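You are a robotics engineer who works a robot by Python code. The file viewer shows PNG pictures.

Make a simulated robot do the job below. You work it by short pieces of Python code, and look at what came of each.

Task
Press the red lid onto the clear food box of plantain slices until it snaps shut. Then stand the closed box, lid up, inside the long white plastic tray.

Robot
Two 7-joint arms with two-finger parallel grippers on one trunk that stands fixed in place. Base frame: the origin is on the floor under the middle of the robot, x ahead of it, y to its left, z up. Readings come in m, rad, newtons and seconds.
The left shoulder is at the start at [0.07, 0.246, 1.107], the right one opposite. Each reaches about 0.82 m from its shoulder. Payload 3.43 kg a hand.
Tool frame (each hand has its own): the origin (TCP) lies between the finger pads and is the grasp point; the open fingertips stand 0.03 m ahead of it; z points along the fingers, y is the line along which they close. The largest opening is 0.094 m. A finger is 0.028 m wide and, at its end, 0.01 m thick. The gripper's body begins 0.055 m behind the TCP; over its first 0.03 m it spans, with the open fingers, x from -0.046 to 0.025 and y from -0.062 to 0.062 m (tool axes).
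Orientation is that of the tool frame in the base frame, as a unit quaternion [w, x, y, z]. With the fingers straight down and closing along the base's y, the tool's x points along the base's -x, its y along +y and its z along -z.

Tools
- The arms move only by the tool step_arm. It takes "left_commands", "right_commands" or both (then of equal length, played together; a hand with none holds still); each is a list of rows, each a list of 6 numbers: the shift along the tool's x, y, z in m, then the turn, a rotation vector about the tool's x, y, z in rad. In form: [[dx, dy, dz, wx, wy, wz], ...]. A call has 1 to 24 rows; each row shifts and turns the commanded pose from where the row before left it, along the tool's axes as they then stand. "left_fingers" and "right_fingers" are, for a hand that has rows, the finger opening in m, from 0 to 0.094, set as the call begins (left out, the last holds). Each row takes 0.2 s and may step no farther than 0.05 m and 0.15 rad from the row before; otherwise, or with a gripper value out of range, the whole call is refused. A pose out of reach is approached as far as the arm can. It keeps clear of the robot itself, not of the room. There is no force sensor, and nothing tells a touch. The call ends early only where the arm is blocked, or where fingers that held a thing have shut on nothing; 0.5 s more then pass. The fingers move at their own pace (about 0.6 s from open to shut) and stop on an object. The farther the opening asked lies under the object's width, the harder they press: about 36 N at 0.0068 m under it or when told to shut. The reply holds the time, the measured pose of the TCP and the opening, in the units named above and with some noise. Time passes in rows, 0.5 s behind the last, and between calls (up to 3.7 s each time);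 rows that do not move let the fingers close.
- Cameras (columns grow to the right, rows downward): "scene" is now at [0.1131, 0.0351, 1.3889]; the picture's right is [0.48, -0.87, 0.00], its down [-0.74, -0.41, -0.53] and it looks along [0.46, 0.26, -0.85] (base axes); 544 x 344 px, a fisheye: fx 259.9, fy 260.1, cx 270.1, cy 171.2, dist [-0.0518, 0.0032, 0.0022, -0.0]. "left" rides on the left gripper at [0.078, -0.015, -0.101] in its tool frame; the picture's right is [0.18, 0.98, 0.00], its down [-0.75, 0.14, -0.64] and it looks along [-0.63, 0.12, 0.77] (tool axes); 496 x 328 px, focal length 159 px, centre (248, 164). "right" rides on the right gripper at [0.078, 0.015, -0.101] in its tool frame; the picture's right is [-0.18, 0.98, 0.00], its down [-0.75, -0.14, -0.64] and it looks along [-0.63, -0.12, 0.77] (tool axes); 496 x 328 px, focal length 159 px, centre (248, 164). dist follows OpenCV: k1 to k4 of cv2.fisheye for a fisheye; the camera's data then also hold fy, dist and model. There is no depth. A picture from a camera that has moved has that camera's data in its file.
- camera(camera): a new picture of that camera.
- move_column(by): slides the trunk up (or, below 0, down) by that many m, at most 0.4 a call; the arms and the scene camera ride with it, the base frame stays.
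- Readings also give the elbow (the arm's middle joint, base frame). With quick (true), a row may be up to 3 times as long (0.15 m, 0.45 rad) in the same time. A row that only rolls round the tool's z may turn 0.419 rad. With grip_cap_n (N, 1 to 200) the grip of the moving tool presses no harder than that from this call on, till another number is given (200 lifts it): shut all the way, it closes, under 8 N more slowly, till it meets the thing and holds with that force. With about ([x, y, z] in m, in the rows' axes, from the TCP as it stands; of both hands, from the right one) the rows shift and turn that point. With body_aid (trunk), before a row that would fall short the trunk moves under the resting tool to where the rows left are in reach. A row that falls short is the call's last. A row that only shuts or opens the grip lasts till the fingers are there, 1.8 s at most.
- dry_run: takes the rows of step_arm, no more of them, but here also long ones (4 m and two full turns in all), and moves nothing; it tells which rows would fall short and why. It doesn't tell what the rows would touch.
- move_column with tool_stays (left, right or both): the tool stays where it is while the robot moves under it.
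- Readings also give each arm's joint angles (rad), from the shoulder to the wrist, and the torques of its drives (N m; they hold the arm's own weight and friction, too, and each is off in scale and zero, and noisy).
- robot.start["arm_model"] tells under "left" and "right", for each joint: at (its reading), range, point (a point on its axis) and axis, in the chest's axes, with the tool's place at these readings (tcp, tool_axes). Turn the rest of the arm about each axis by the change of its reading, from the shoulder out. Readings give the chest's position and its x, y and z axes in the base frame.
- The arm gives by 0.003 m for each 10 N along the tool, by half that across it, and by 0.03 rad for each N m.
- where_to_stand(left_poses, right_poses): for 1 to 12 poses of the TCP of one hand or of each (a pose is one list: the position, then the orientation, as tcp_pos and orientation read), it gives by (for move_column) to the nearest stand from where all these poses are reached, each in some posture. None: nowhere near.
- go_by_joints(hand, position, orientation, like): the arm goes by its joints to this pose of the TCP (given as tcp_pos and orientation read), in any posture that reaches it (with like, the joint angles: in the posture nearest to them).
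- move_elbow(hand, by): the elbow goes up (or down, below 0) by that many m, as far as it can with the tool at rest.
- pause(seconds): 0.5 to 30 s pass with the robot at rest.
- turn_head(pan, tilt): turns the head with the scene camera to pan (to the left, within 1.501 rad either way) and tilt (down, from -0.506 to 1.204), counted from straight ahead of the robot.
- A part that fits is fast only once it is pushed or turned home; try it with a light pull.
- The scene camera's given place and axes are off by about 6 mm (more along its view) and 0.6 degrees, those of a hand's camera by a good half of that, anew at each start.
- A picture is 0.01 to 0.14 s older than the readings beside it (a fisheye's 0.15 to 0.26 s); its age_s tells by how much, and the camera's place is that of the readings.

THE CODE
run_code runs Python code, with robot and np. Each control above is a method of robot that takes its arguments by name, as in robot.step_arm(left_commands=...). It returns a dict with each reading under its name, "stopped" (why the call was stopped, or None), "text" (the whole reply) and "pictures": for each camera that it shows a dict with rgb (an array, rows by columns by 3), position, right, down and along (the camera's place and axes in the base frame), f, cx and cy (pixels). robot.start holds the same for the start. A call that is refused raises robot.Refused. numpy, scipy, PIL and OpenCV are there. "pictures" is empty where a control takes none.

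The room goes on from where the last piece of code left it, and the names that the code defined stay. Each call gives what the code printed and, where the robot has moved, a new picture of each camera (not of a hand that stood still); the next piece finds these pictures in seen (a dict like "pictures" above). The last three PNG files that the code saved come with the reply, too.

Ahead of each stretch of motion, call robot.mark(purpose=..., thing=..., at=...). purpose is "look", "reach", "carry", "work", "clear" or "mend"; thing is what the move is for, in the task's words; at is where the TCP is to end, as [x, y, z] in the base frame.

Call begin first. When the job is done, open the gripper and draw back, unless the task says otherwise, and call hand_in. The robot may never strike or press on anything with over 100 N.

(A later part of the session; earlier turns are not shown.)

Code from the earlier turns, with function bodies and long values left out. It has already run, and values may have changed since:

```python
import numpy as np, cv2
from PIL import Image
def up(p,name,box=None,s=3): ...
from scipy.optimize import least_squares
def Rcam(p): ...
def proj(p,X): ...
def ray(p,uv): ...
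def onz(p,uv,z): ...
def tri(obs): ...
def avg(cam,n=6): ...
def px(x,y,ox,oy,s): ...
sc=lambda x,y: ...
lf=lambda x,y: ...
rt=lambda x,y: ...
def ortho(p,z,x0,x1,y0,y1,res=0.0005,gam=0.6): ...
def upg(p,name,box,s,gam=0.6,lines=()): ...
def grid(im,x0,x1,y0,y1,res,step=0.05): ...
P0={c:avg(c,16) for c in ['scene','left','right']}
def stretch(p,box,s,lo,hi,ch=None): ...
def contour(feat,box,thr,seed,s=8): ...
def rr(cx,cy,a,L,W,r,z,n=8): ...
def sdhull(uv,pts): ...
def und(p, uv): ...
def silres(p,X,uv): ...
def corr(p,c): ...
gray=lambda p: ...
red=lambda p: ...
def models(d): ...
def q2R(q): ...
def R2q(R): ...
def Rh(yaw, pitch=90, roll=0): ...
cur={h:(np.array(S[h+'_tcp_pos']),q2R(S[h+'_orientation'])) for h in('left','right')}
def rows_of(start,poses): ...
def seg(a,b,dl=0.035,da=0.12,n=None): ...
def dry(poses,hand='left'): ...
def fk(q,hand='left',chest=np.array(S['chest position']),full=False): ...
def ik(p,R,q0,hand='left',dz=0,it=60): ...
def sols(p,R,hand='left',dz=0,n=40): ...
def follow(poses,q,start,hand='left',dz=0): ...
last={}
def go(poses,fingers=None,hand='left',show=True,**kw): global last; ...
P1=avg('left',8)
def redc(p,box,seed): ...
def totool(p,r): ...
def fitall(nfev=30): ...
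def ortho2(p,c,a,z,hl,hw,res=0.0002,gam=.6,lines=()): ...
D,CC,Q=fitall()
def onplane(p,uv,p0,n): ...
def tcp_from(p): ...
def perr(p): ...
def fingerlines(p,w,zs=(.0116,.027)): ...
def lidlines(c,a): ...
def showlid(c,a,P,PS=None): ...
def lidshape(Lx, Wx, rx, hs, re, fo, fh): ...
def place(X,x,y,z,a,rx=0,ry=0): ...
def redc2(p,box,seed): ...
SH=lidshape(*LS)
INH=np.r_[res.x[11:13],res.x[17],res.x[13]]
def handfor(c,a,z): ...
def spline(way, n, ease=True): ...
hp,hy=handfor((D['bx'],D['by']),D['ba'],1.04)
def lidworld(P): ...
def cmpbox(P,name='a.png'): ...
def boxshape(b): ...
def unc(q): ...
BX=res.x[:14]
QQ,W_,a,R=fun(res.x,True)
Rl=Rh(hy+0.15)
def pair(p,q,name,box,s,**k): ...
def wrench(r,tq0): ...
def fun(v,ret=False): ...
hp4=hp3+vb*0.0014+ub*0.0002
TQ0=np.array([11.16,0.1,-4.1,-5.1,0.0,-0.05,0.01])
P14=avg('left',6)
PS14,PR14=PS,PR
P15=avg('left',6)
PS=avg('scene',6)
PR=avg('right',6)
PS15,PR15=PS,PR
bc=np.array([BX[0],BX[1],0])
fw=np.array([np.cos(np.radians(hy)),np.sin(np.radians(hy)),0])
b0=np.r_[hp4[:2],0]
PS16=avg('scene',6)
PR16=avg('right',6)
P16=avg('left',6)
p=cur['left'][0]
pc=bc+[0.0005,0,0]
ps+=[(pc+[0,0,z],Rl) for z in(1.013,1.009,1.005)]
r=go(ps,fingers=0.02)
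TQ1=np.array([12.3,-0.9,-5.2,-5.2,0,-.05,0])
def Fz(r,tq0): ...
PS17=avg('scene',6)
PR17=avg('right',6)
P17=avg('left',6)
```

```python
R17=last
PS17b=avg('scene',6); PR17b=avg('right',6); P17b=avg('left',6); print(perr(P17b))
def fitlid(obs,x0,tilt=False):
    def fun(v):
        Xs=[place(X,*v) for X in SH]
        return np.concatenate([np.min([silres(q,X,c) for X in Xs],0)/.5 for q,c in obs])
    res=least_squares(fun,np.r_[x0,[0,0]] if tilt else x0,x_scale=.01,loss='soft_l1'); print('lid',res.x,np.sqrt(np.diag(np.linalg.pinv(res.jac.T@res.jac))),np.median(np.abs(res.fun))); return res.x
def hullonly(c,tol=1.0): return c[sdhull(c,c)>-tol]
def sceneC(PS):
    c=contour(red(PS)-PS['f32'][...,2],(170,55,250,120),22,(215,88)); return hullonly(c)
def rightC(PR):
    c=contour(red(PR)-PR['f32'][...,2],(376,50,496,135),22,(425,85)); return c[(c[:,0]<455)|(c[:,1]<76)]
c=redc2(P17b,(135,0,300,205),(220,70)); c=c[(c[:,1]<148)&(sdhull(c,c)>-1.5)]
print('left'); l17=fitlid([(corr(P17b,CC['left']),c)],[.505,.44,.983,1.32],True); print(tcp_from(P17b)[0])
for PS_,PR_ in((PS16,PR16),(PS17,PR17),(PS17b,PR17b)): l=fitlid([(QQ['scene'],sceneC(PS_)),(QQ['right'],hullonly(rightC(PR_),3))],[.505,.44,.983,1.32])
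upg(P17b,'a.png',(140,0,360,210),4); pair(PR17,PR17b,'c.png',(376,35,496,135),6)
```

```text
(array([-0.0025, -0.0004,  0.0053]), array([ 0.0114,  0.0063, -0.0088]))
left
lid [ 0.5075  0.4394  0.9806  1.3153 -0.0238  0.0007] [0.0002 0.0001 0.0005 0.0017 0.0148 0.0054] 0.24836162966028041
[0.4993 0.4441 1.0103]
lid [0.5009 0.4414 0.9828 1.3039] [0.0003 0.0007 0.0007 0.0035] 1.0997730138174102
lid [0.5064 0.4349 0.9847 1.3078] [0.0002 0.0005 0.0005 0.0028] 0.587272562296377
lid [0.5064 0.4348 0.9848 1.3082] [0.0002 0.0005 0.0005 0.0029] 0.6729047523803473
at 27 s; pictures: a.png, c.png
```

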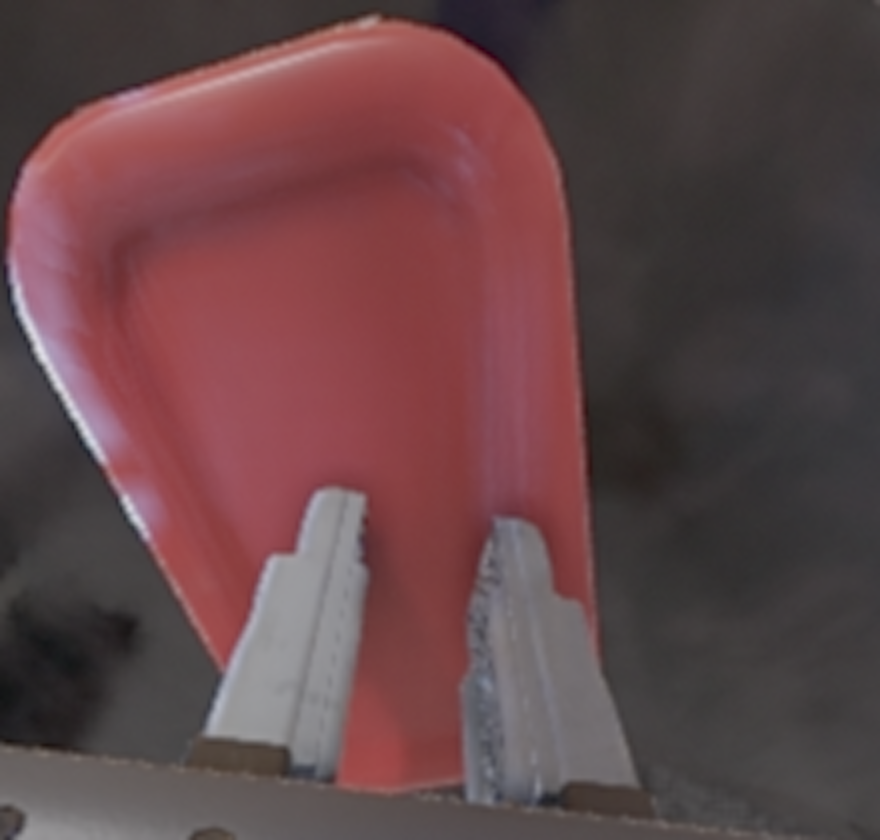

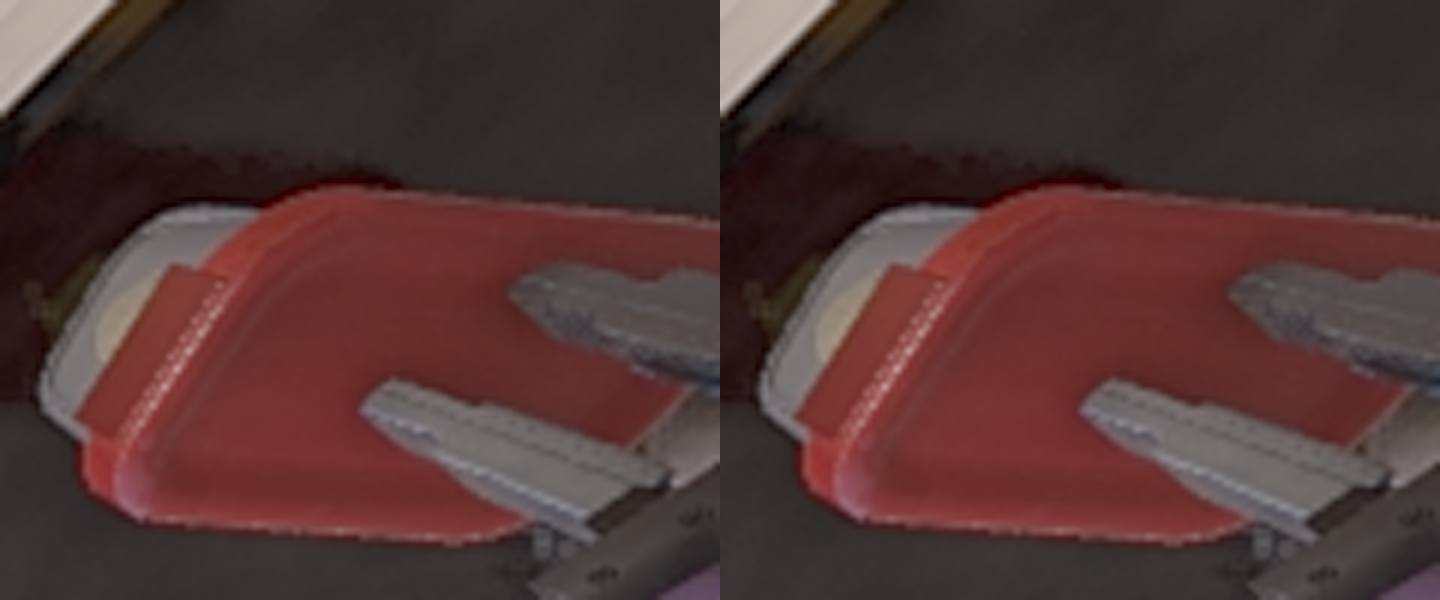

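```python
r=go([(pc+[0,0,z],Rl) for z in(1.002,.999,.996,.993)])
print(Fz(r,TQ1),wrench(r,TQ1)[0])
PS18=avg('scene',6); PR18=avg('right',6); P18=avg('left',6); print(perr(P18))
l=fitlid([(QQ['scene'],sceneC(PS18)),(QQ['right'],hullonly(rightC(PR18),3))],[.505,.44,.983,1.32])
pair(P17b,P18,'a.png',(140,0,300,210),4); pair(PS17,PS18,'b.png',(172,55,249,120),9); pair(PR17,PR18,'c.png',(376,55,446,135),10)
```

```text
t 28.3 pos [0.4996 0.4445 1.0107] err [-0.0023 -0.      0.0177] rot [ 0.0233  0.0116 -0.0036] w 0.0205 stopped None 
  q [2.477, -0.084, -0.663, 1.56, 0.841, -1.316, 0.55] tq [0.72, 1.83, 5.4, 2.31, 1.23, 0.32, 0.12] chest [-0.0036, -0.0018, 1.1065]
29.350989933732762 [-1.4555 12.0013 30.5361 -1.2464  0.4573 -0.0598]
(array([-0.0034,  0.0008,  0.0186]), array([ 0.0222,  0.012 , -0.0053]))
lid [0.5107 0.4343 0.9826 1.3099] [0.0002 0.0005 0.0005 0.0028] 0.5118328116754398
at 28 s; pictures: scene, a.png, b.png, c.png
```

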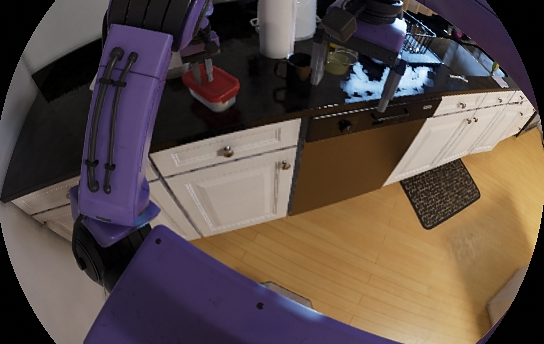

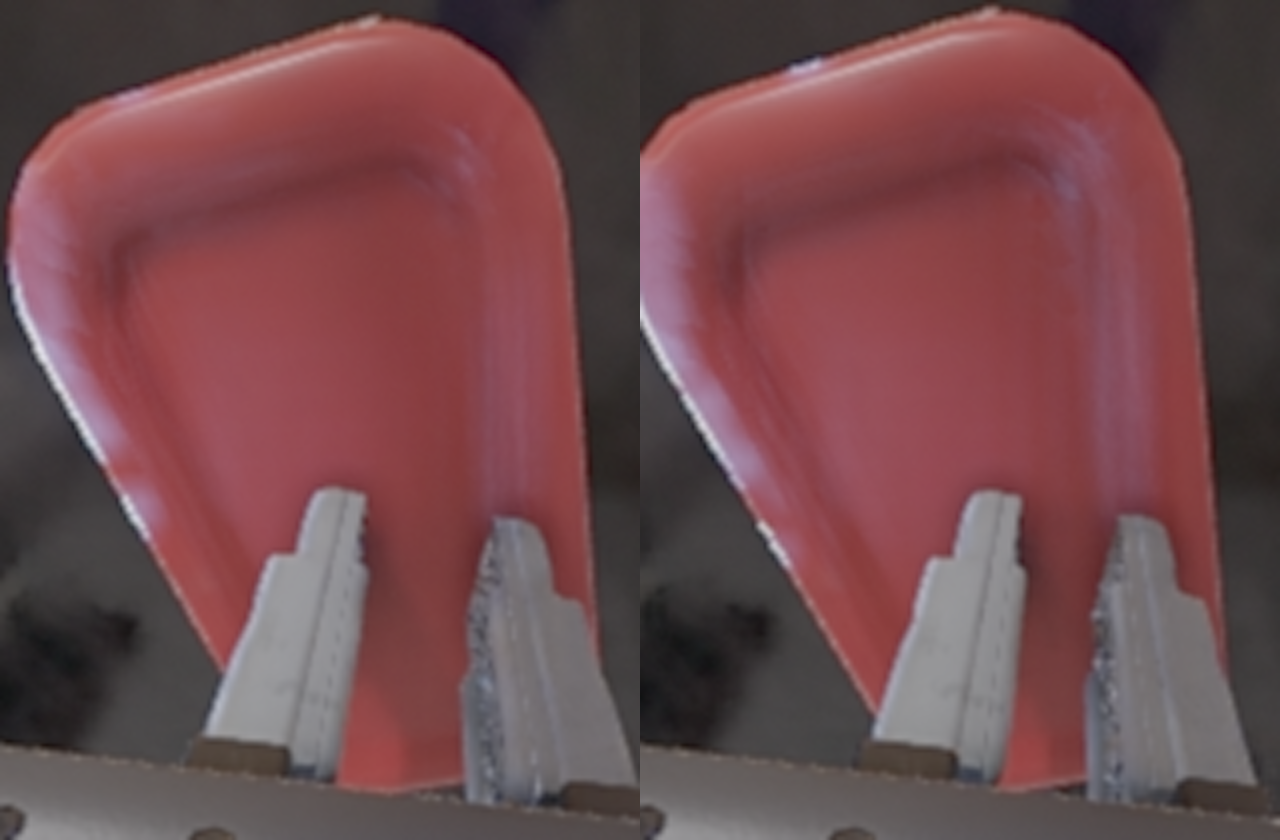

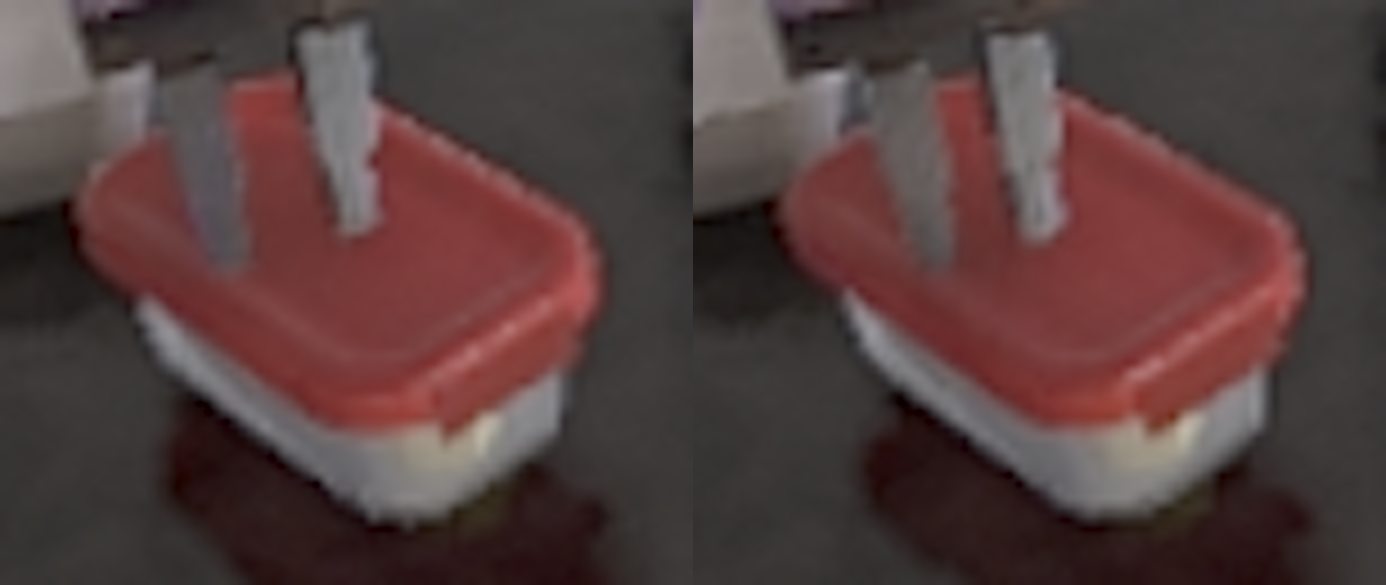

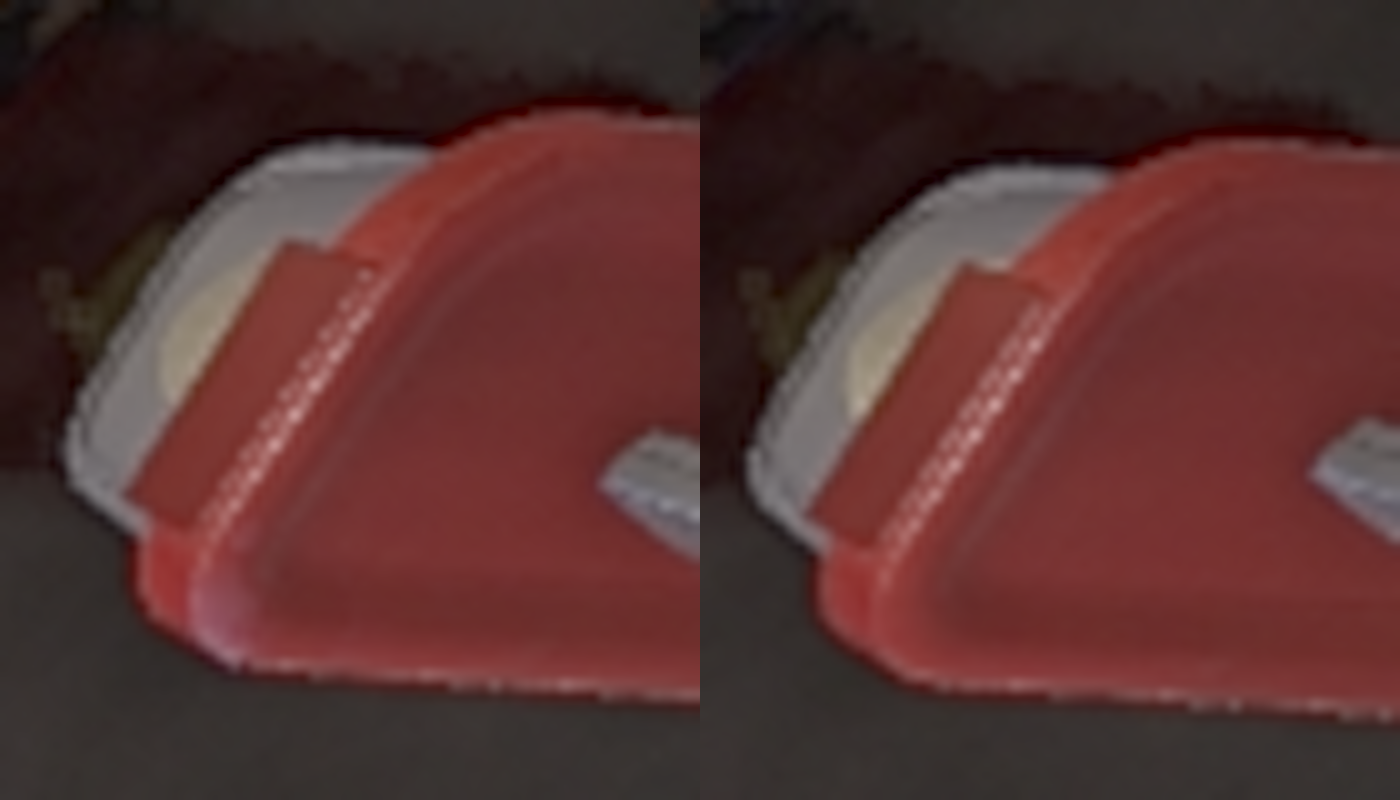

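```python
r=go([(pc+[0,0.0005,.989],Rl),(pc+[0,0.001,.9855],Rl)])
print(Fz(r,TQ1),wrench(r,TQ1)[0])
PS19=avg('scene',6); PR19=avg('right',6); P19=avg('left',6); print(perr(P19))
l=fitlid([(QQ['scene'],sceneC(PS19)),(QQ['right'],hullonly(rightC(PR19),3))],[.505,.44,.983,1.32])
if not r['stopped']:
    robot.mark(purpose='clear',thing='red lid',at=[pc[0],pc[1],1.026])
    r=go([(pc+[0,0.0005,z],Rl) for z in(.993,1.004,1.016,1.026)])
PS20=avg('scene',6); PR20=avg('right',6); P20=avg('left',6); print(perr(P20))
l=fitlid([(QQ['scene'],sceneC(PS20)),(QQ['right'],hullonly(rightC(PR20),3))],[.505,.44,.983,1.32])
c=redc2(P20,(130,0,300,205),(220,70)); c=c[(c[:,1]<120)&(sdhull(c,c)>-1.5)]
l20=fitlid([(corr(P20,CC['left']),c)],[.505,.44,.983,1.32]); print(tcp_from(P20)[0])
pair(P19,P20,'a.png',(130,0,300,210),4); pair(PS19,PS20,'b.png',(172,55,249,120),9); pair(PR16,PR20,'c.png',(376,55,446,135),10)
```

```text
t 28.9 pos [0.5002 0.4437 1.0117] err [-0.0017 -0.0018  0.0262] rot [ 0.0278  0.016  -0.0063] w 0.0205 stopped None 
  q [2.468, -0.08, -0.663, 1.552, 0.836, -1.318, 0.553] tq [-4.54, 4.64, 7.73, 5.56, 1.33, 0.51, 0.11] chest [-0.0055, -0.0036, 1.1084]
42.090720784460785 [-2.585  10.3753 43.5436 -1.0227  0.3742 -0.035 ]
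(array([-0.0036, -0.0016,  0.0246]), array([ 0.0275,  0.019 , -0.0047]))
lid [0.5115 0.4356 0.9815 1.3115] [0.0003 0.0005 0.0005 0.0029] 0.5646286776328946
t 30.3 pos [0.4993 0.4438 1.0265] err [-0.0026 -0.0012  0.0005] rot [ 0.0036  0.0018 -0.0018] w 0.0194 stopped None 
  q [2.522, -0.077, -0.66, 1.559, 0.84, -1.354, 0.571] tq [13.23, -1.92, -3.83, -5.02, 0.07, 0.01, -0.07] chest [-0.0006, -0.0001, 1.107]
(array([-0.0006,  0.0009, -0.0001]), array([ 0.0038,  0.0017, -0.0031]))
lid [0.5091 0.4328 0.9844 1.3107] [0.0002 0.0005 0.0005 0.0026] 0.493058893687806
lid [0.5111 0.4396 0.9816 1.3166] [0.0001 0.0001 0.0002 0.0023] 0.24624704840780964
[0.5013 0.4459 1.0259]
at 30 s; pictures: scene, right, left, a.png, b.png, c.png
```

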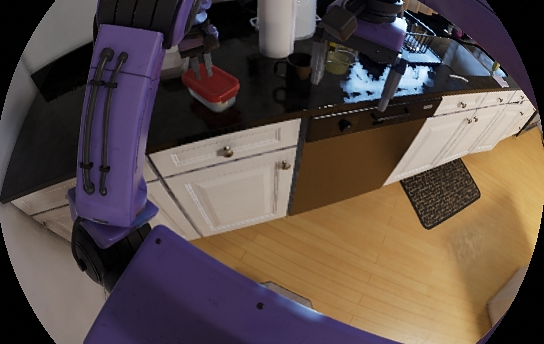

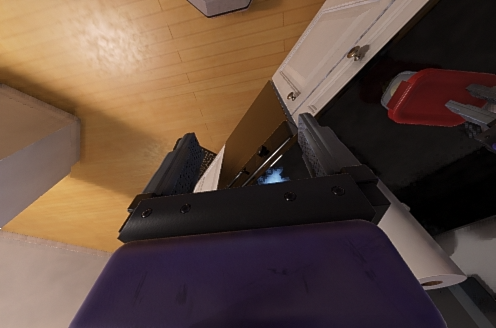

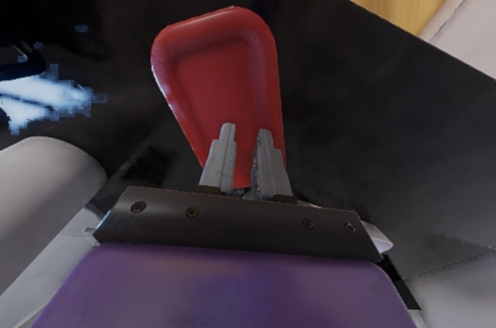

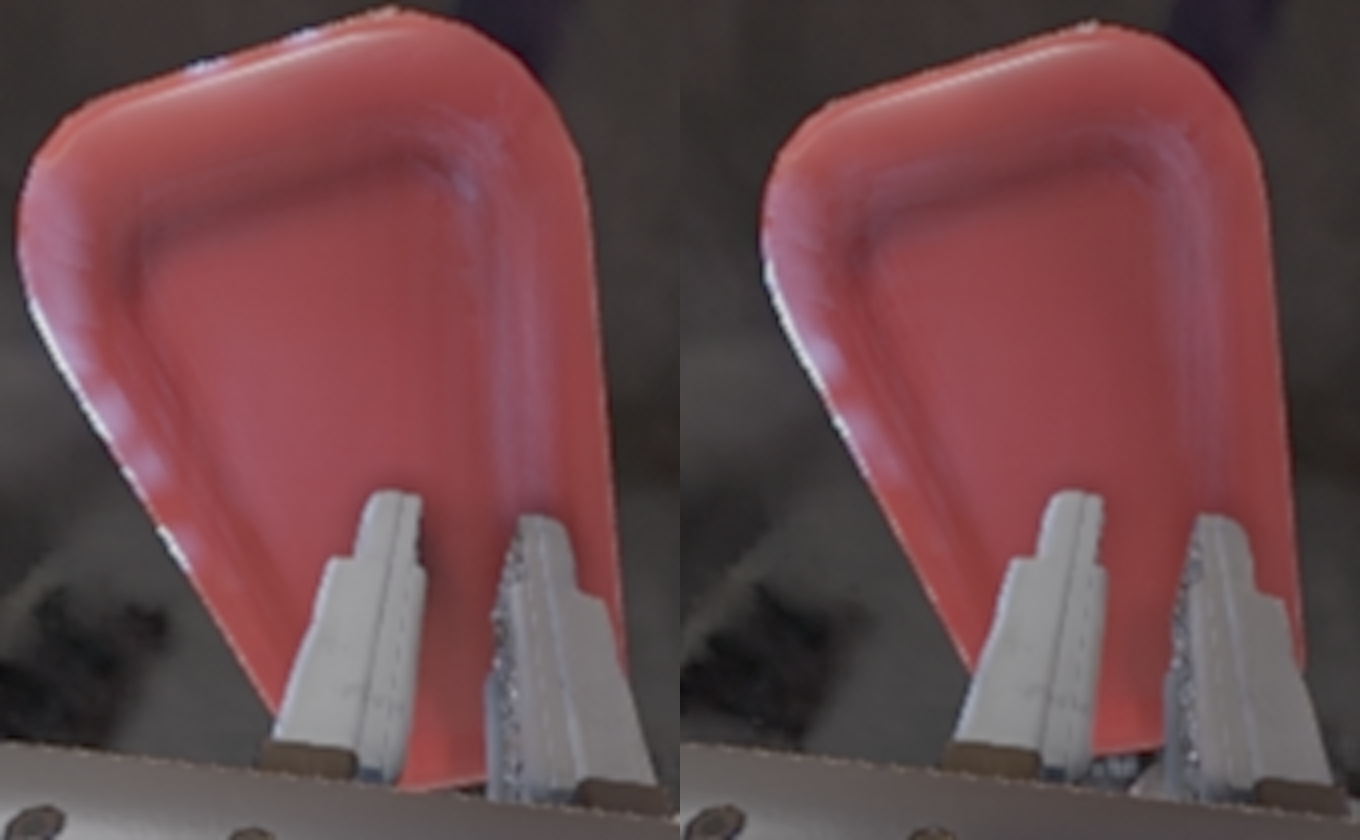

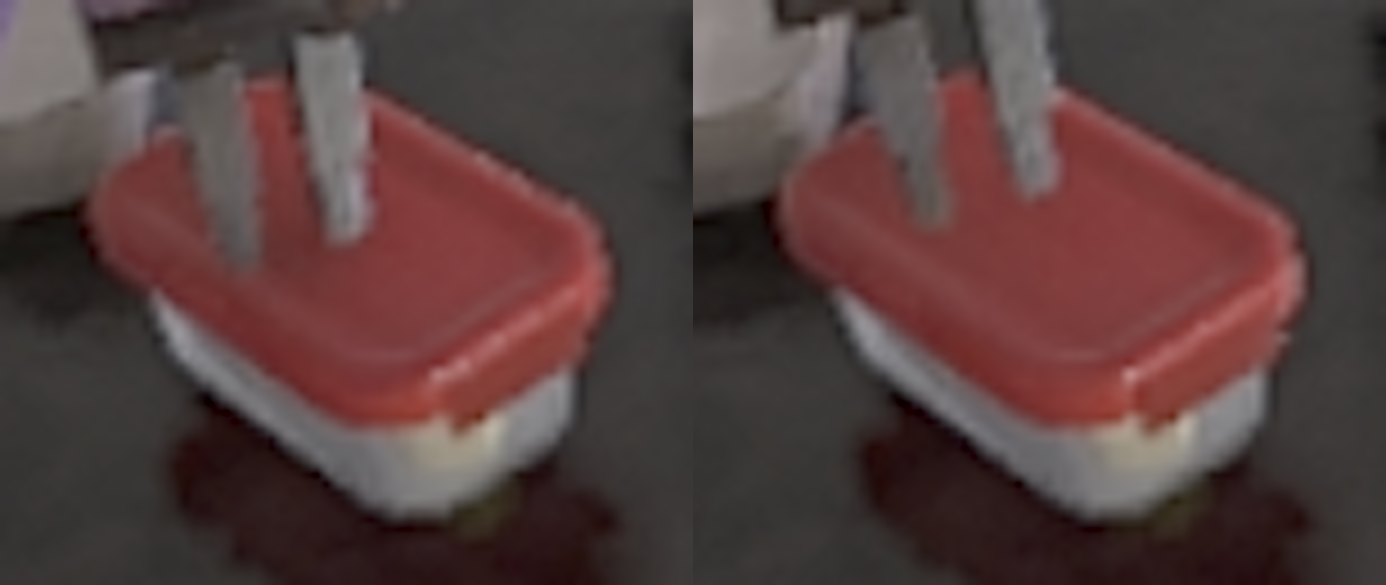

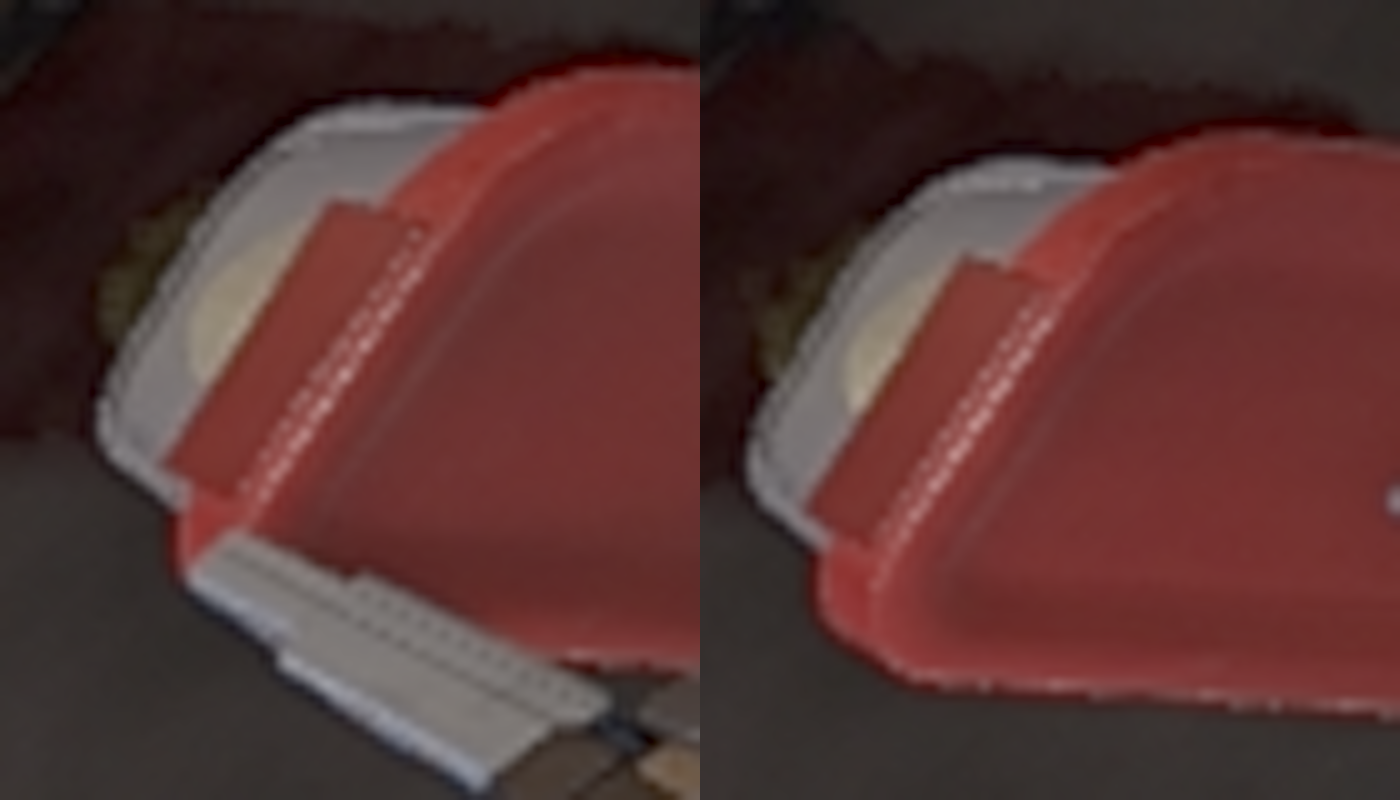

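```python
ta=D['ta']; tc=np.array([D['tx'],D['ty'],0])
def gridim(p,z,hl=.25,hw=.16,res=.0004):
    im=ortho2(p,tc[:2],ta,z,hl,hw,res,gam=.7)
    for x in np.arange(-.2,.21,.05):
        c=int((x+hl)/res); cv2.line(im,(c,0),(c,im.shape[0]),(0,150,0),1); cv2.putText(im,'%.2f'%x,(c+2,12),0,.45,(0,255,0))
    for y in np.arange(-.15,.16,.05):
        c=int((hw-y)/res); cv2.line(im,(0,c),(im.shape[1],c),(0,150,0),1); cv2.putText(im,'%.2f'%y,(0,c-2),0,.45,(0,255,0))
    return im
Image.fromarray(np.vstack([gridim(Q['scene'],.919,res=.0005),gridim(Q['left'],.919,res=.0005)])).save('a.png')
Image.fromarray(np.vstack([gridim(Q['scene'],.968,res=.0005),gridim(Q['left'],.968,res=.0005)])).save('b.png')
Image.fromarray(np.vstack([gridim(Q['l1'],.968,res=.0005)[250:],gridim(Q['l3'],.968,res=.0005)[250:],gridim(Q['l2'],.968,res=.0005)[250:]])).save('c.png')
```

```text
at 30 s; pictures: a.png, b.png, c.png
```

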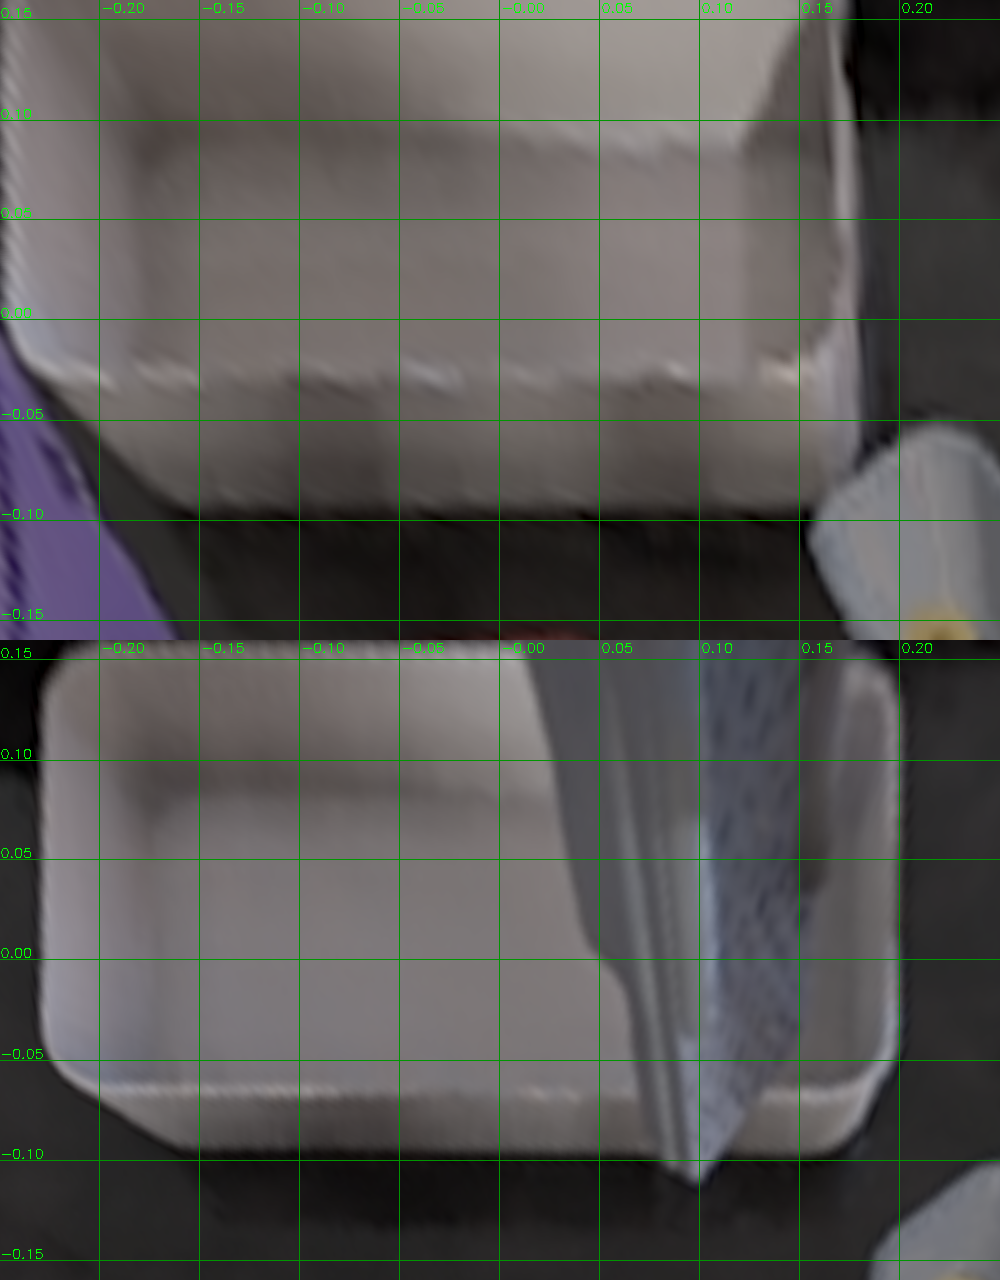

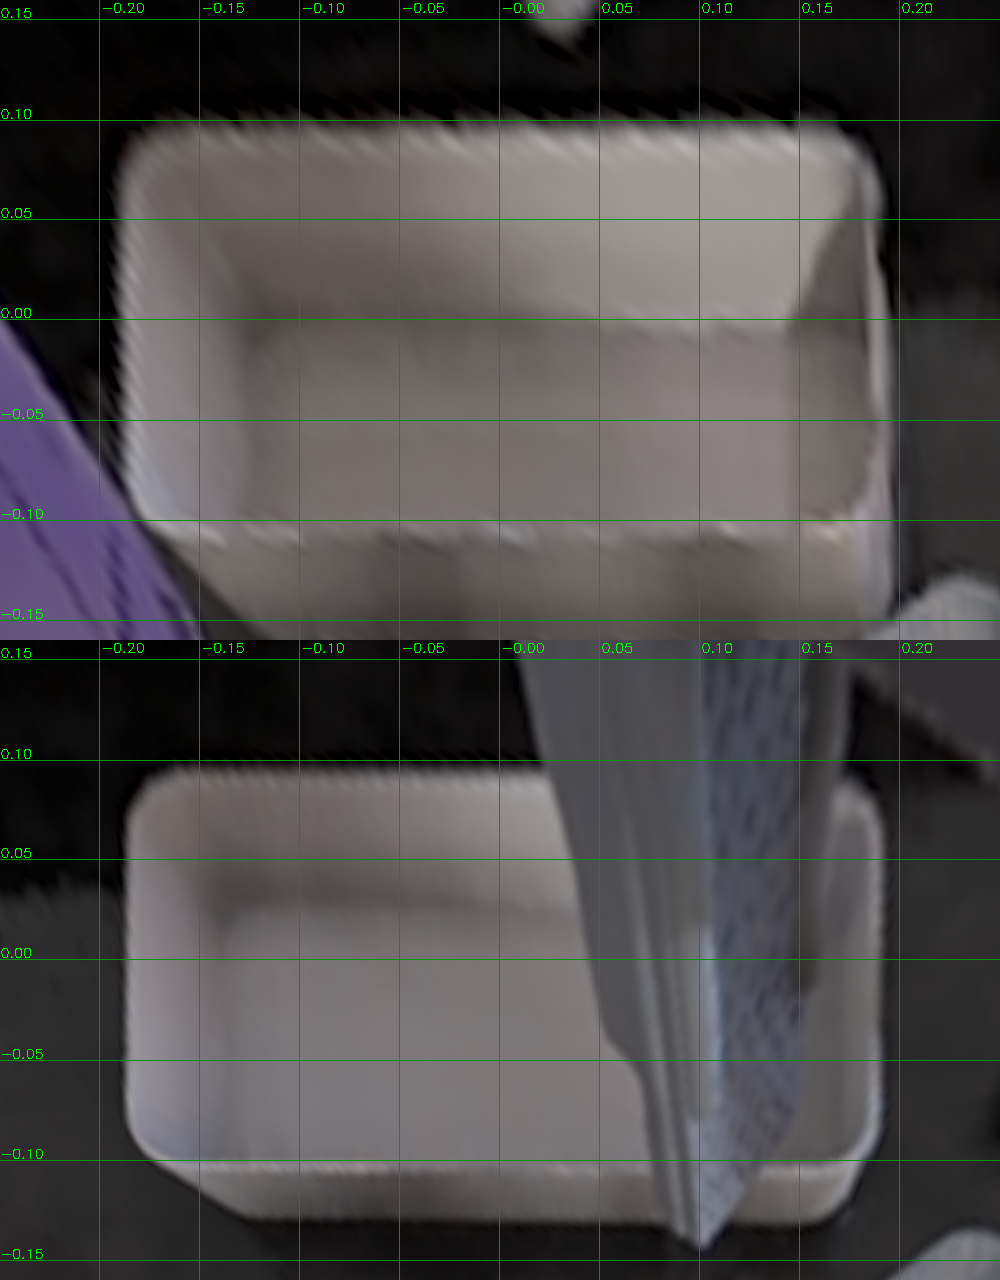

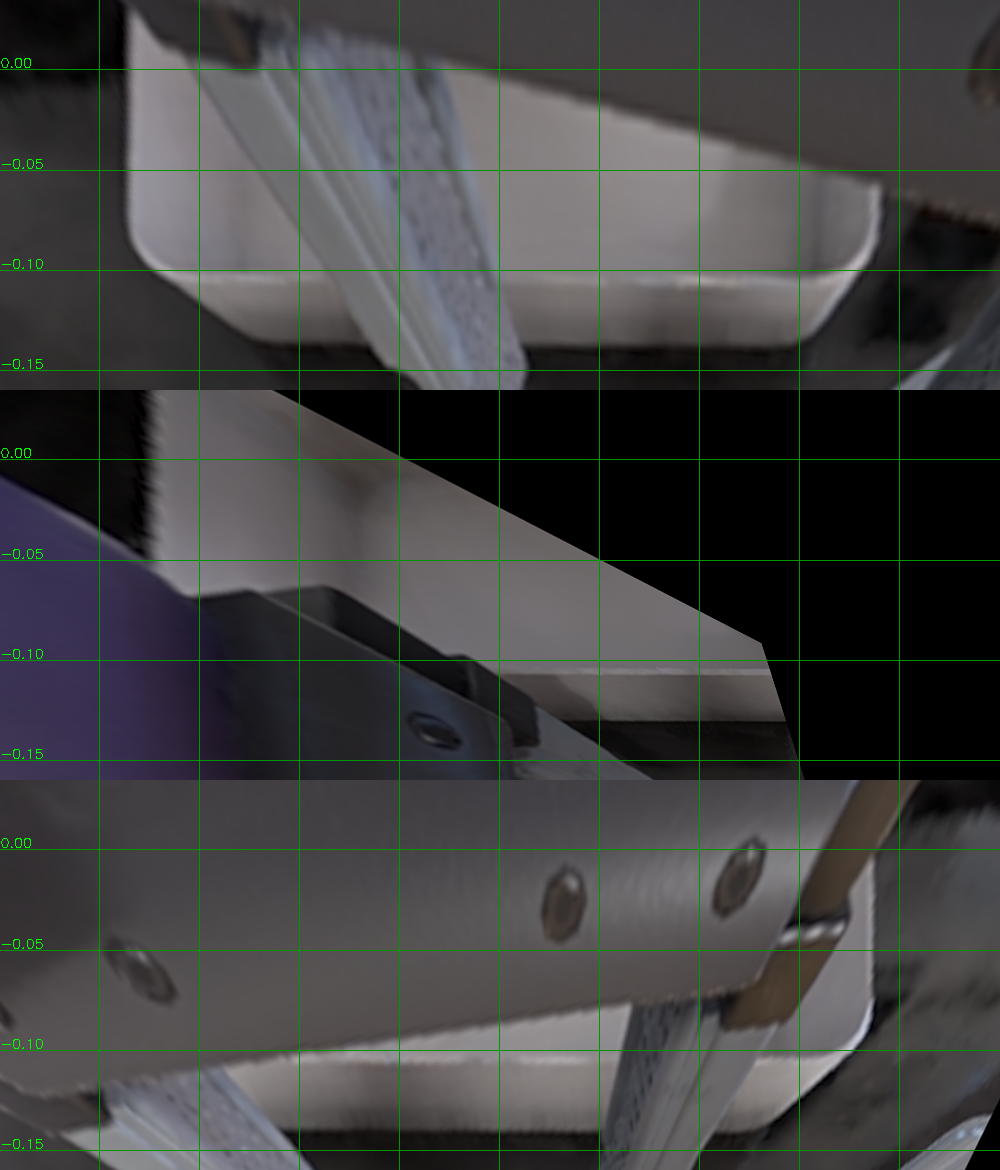

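```python
ea=np.array([np.cos(ta),np.sin(ta),0]); eb=np.array([-ea[1],ea[0],0]); yn=np.degrees(ta)+90
gp,gy=handfor((.5103,.4387),1.3166,.9915); print(gp,gy,yn)
for a_,b_,dy in[(.085,-.006,3),(.085,-.012,3),(.085,0,3)]:
    c=tc+ea*a_+eb*b_; tp,ty=handfor(c,np.radians(yn+dy)+INH[3],.995); print(tp,ty,(tp-tc)@ea,(tp-tc)@eb,np.linalg.norm(tp[:2]-[.069,.246]))
    dry([(gp+[0,0,.035],Rh(gy)),(gp,Rh(gy)),(gp+[0,0,.075],Rh(gy)),(tp+[0,0,.07],Rh(ty)),(tp,Rh(ty))])
    print(robot.where_to_stand(left_poses=[[*p,*R2q(R)] for p,R in[(gp,Rh(gy)),(tp+[0,0,.07],Rh(ty)),(tp,Rh(ty))]])['text'])
    for dz in(0,.1):
        follow([(gp,Rh(gy)),(gp+[0,0,.075],Rh(gy)),(tp+[0,0,.07],Rh(ty)),(tp,Rh(ty))],last['left_joint angles'],cur['left'],dz=dz)
```

```text
[0.4803 0.3773 0.9915] 52.30307075934122 38.079924940308366
[0.5255 0.6552 0.995 ] 41.079924940308366 0.10230876835393724 -0.07209496161127889 0.6130220710356555
every row is in reach
by: None
[ 2.58 -0.23 -0.56  1.79  0.88 -1.2   0.54] err 0.0000 elbow [0.24 0.2  1.34] wrist [0.48 0.38 1.18]
[ 2.69 -0.24 -0.59  1.7   0.87 -1.42  0.67] err 0.0000 elbow [0.22 0.19 1.35] wrist [0.48 0.38 1.26]
[ 2.    0.66 -0.52  0.19  0.97 -2.12  0.7 ] err 0.0030 elbow [0.28 0.43 1.18] wrist [0.52 0.65 1.25]
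[ 1.76  0.72 -0.45  0.03  1.03 -2.09  0.69] err 0.0061 elbow [0.28 0.45 1.12] wrist [0.53 0.66 1.19]
[ 2.39 -0.16 -0.49  1.81  0.89 -0.92  0.39] err 0.0000 elbow [0.29 0.21 1.4 ] wrist [0.48 0.38 1.18]
[ 2.54 -0.21 -0.54  1.81  0.87 -1.12  0.5 ] err 0.0000 elbow [0.25 0.2  1.43] wrist [0.48 0.38 1.26]
[ 2.02  0.58 -0.61  0.58  0.84 -1.67  0.4 ] err 0.0001 elbow [0.29 0.42 1.29] wrist [0.53 0.66 1.25]
[ 1.89  0.58 -0.57  0.61  0.84 -1.51  0.32] err 0.0000 elbow [0.3  0.42 1.26] wrist [0.53 0.66 1.19]
[0.5207 0.6515 0.995 ] 41.079924940308366 0.10230876835393724 -0.07809496161127899 0.607035343536397
every row is in reach
by: None
[ 2.58 -0.23 -0.56  1.79  0.88 -1.2   0.54] err 0.0000 elbow [0.24 0.2  1.34] wrist [0.48 0.38 1.18]
[ 2.69 -0.24 -0.59  1.7   0.87 -1.42  0.67] err 0.0000 elbow [0.22 0.19 1.35] wrist [0.48 0.38 1.26]
[ 2.1   0.61 -0.59  0.36  0.91 -2.02  0.61] err 0.0002 elbow [0.28 0.43 1.2 ] wrist [0.52 0.65 1.25]
[ 2.1   0.55 -0.65  0.63  0.84 -1.7   0.41] err 0.0000 elbow [0.29 0.41 1.21] wrist [0.52 0.65 1.18]
[ 2.39 -0.16 -0.49  1.81  0.89 -0.92  0.39] err 0.0000 elbow [0.29 0.21 1.4 ] wrist [0.48 0.38 1.18]
[ 2.54 -0.21 -0.54  1.81  0.87 -1.12  0.5 ] err 0.0000 elbow [0.25 0.2  1.43] wrist [0.48 0.38 1.26]
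[ 2.07  0.55 -0.63  0.67  0.82 -1.61  0.37] err 0.0001 elbow [0.29 0.41 1.3 ] wrist [0.52 0.65 1.26]
[ 1.93  0.56 -0.59  0.69  0.82 -1.47  0.29] err 0.0000 elbow [0.3  0.41 1.27] wrist [0.52 0.65 1.19]
[0.5302 0.6589 0.995 ] 41.079924940308366 0.10230876835393726 -0.06609496161127895 0.6190090555487351
left hand would fall short: row 4 (row 4: the arm is stretched; short by 0.009 m and 0.0 rad; another posture of the arm reaches the last pose; with body_aid the robot looks for a place from which the rows are in reach)
by: None
[ 2.58 -0.23 -0.56  1.79  0.88 -1.2   0.54] err 0.0000 elbow [0.24 0.2  1.34] wrist [0.48 0.38 1.18]
[ 2.69 -0.24 -0.59  1.7   0.87 -1.42  0.67] err 0.0000 elbow [0.22 0.19 1.35] wrist [0.48 0.38 1.26]
[ 2.09  0.64 -0.49  0.33  0.8  -2.01  0.63] err 0.0139 elbow [0.28 0.44 1.15] wrist [0.52 0.66 1.26]
[ 1.76  0.72 -0.33  0.03  0.91 -2.07  0.68] err 0.0056 elbow [0.28 0.44 1.12] wrist [0.53 0.66 1.19]
[ 2.39 -0.16 -0.49  1.81  0.89 -0.92  0.39] err 0.0000 elbow [0.29 0.21 1.4 ] wrist [0.48 0.38 1.18]
[ 2.54 -0.21 -0.54  1.81  0.87 -1.12  0.5 ] err 0.0000 elbow [0.25 0.2  1.43] wrist [0.48 0.38 1.26]
[ 1.96  0.61 -0.57  0.47  0.86 -1.73  0.45] err 0.0001 elbow [0.29 0.42 1.27] wrist [0.53 0.66 1.25]
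[ 1.83  0.61 -0.55  0.5   0.86 -1.57  0.36] err 0.0000 elbow [0.3  0.42 1.24] wrist [0.53 0.66 1.19]
at 30 s; pictures: scene
```

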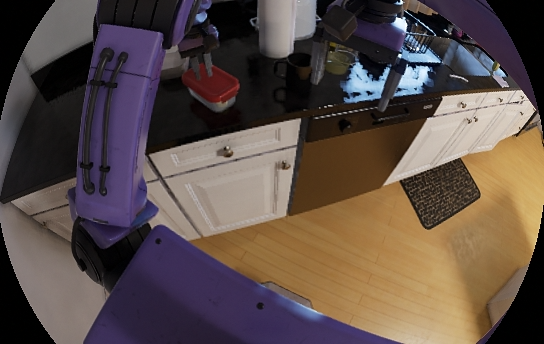

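```python
Image.fromarray(np.hstack([stretch(P0['left'],(0,0,496,328),1.5,0,45),stretch(P1,(0,0,496,328),1.5,0,60)])).save('c.png')
gp,gy=handfor((.5103,.4387),1.3166,.9905); Rg=Rh(gy+0.2)
robot.mark(purpose='reach',thing='red lid',at=gp.tolist())
p=cur['left'][0]; top=np.r_[gp[:2],1.026]
ps=[(p+(top-p)*t+[0,0,dz],Rg) for t,dz in((.12,.002),(.38,.003),(.68,.003),(.9,.001),(1,-.003))]
r=go(ps,fingers=0.094,grip_cap_n=200)
P21=avg('left',6); print(perr(P21))
c=redc2(P21,(180,95,300,208),(240,160)); c=c[(c[:,1]<192)&((c[:,0]>200)|(c[:,1]>155))]
l21=fitlid([(corr(P21,CC['left']),c)],[.51,.44,.982,1.32]); a21,R21=tcp_from(P21)
g21,y21=handfor(l21[:2],l21[3],l21[2]-INH[2]); f_=R21.apply([-1,0,0]); print('to go',g21-a21,y21-np.degrees(np.arctan2(f_[1],f_[0])))
Xs=[place(X,*l21) for X in SH]
upg(corr(P21,CC['left']),'a.png',(175,90,305,210),8,lines=[Xs[0][:32],Xs[0][64:96]]);
```

```text
t 31.8 pos [0.4809 0.3779 1.0226] err [ 0.0006  0.0006 -0.0004] rot [ 0.0036  0.0018 -0.007 ] w 0.0935 stopped None 
  q [2.625, -0.248, -0.578, 1.766, 0.887, -1.29, 0.579] tq [12.34, -0.33, -4.05, -4.63, 0.05, -0.02, -0.04] chest [-0.0004, -0.0003, 1.1072]
(array([ 0.0003,  0.0002, -0.0017]), array([ 0.0028,  0.0009, -0.0063]))
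lid [0.5103 0.4363 0.9811 1.3194] [0.0001 0.0001 0.0003 0.0029] 0.13876395453485202
to go [-0.0001 -0.0027 -0.0309] 0.3262403606546087
at 32 s; pictures: scene, left, c.png, a.png
```

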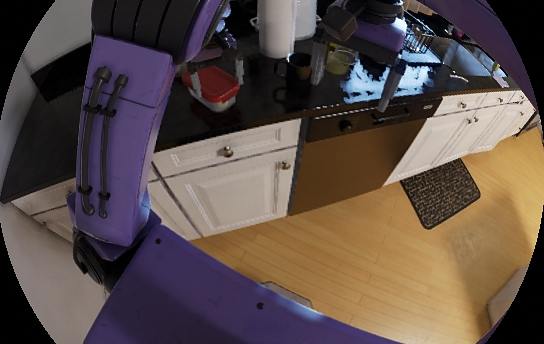

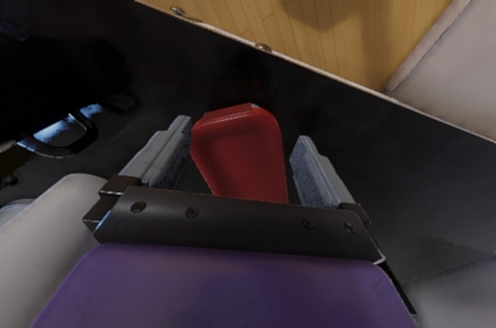

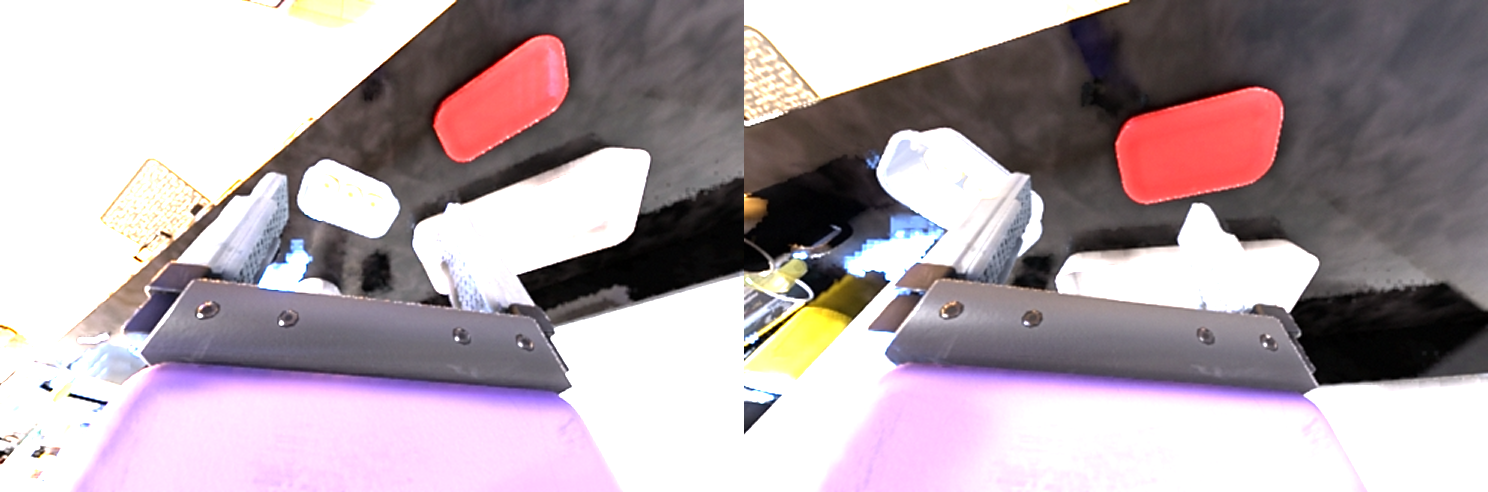

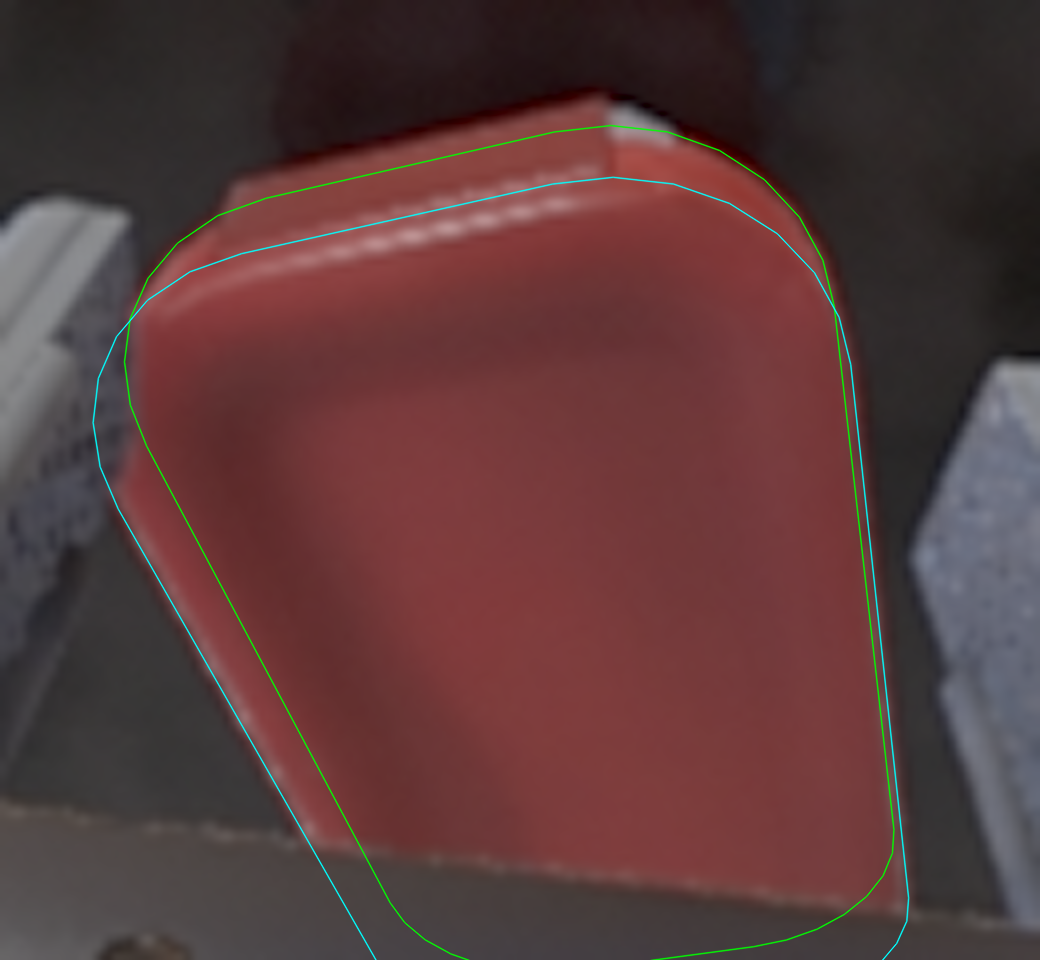

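```python
gp=gp+[0.0003,-0.0023,0]; gp[2]=.9912; Rg=Rh(gy+0.45)
r=go([(np.r_[gp[:2],z],Rg) for z in(1.016,1.006,.997,.9912)])
ok=r['left_tcp_pos'][2]<.9935 and not r['stopped']
if ok:
    r=go([cur['left']],fingers=0.074,grip_cap_n=24)
    P22=avg('left',4); PS22=avg('scene',4); PR22=avg('right',4); R22=r
    if r['left_width']>0.083:
        robot.mark(purpose='work',thing='red lid',at=(gp+[0,0,.012]).tolist())
        r=go([(gp+[0,0,z],Rg) for z in(.003,.007,.012)])
    P23=avg('left',4); PS23=avg('scene',4); PR23=avg('right',4); R23=r
    pair(P22,P23,'a.png',(180,75,305,210),6); pair(PS22,PS23,'b.png',(172,50,249,125),9); pair(PR22,PR23,'c.png',(376,35,496,135),6)
```

```text
t 33.1 pos [0.4799 0.3747 0.9902] err [-0.0007 -0.0003 -0.001 ] rot [ 0.0018  0.0009 -0.0033] w 0.0935 stopped None 
  q [2.599, -0.206, -0.525, 1.801, 0.827, -1.171, 0.567] tq [11.53, 0.07, -3.71, -4.36, 0.06, 0.01, -0.05] chest [0.0007, 0.0015, 1.1082]
t 34.0 pos [0.4797 0.3743 0.9903] err [-0.0009 -0.0007 -0.0009] rot [ 0.0036  0.0018 -0.0006] w 0.0861 stopped None 
  q [2.599, -0.206, -0.525, 1.799, 0.827, -1.175, 0.571] tq [11.91, -0.32, -4.05, -4.66, 0.07, -0.07, 0.03] chest [0.0007, 0.0014, 1.1082]
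t 35.1 pos [0.4809 0.3749 1.0033] err [ 0.0003 -0.0001  0.0001] rot [ 0.      0.0045 -0.0006] w 0.0861 stopped None 
  q [2.62, -0.208, -0.529, 1.787, 0.824, -1.213, 0.593] tq [12.84, -0.81, -4.09, -5.36, 0.01, -0.08, 0.06] chest [0.001, 0.0016, 1.1082]
at 35 s; pictures: scene, left, a.png, b.png, c.png
```

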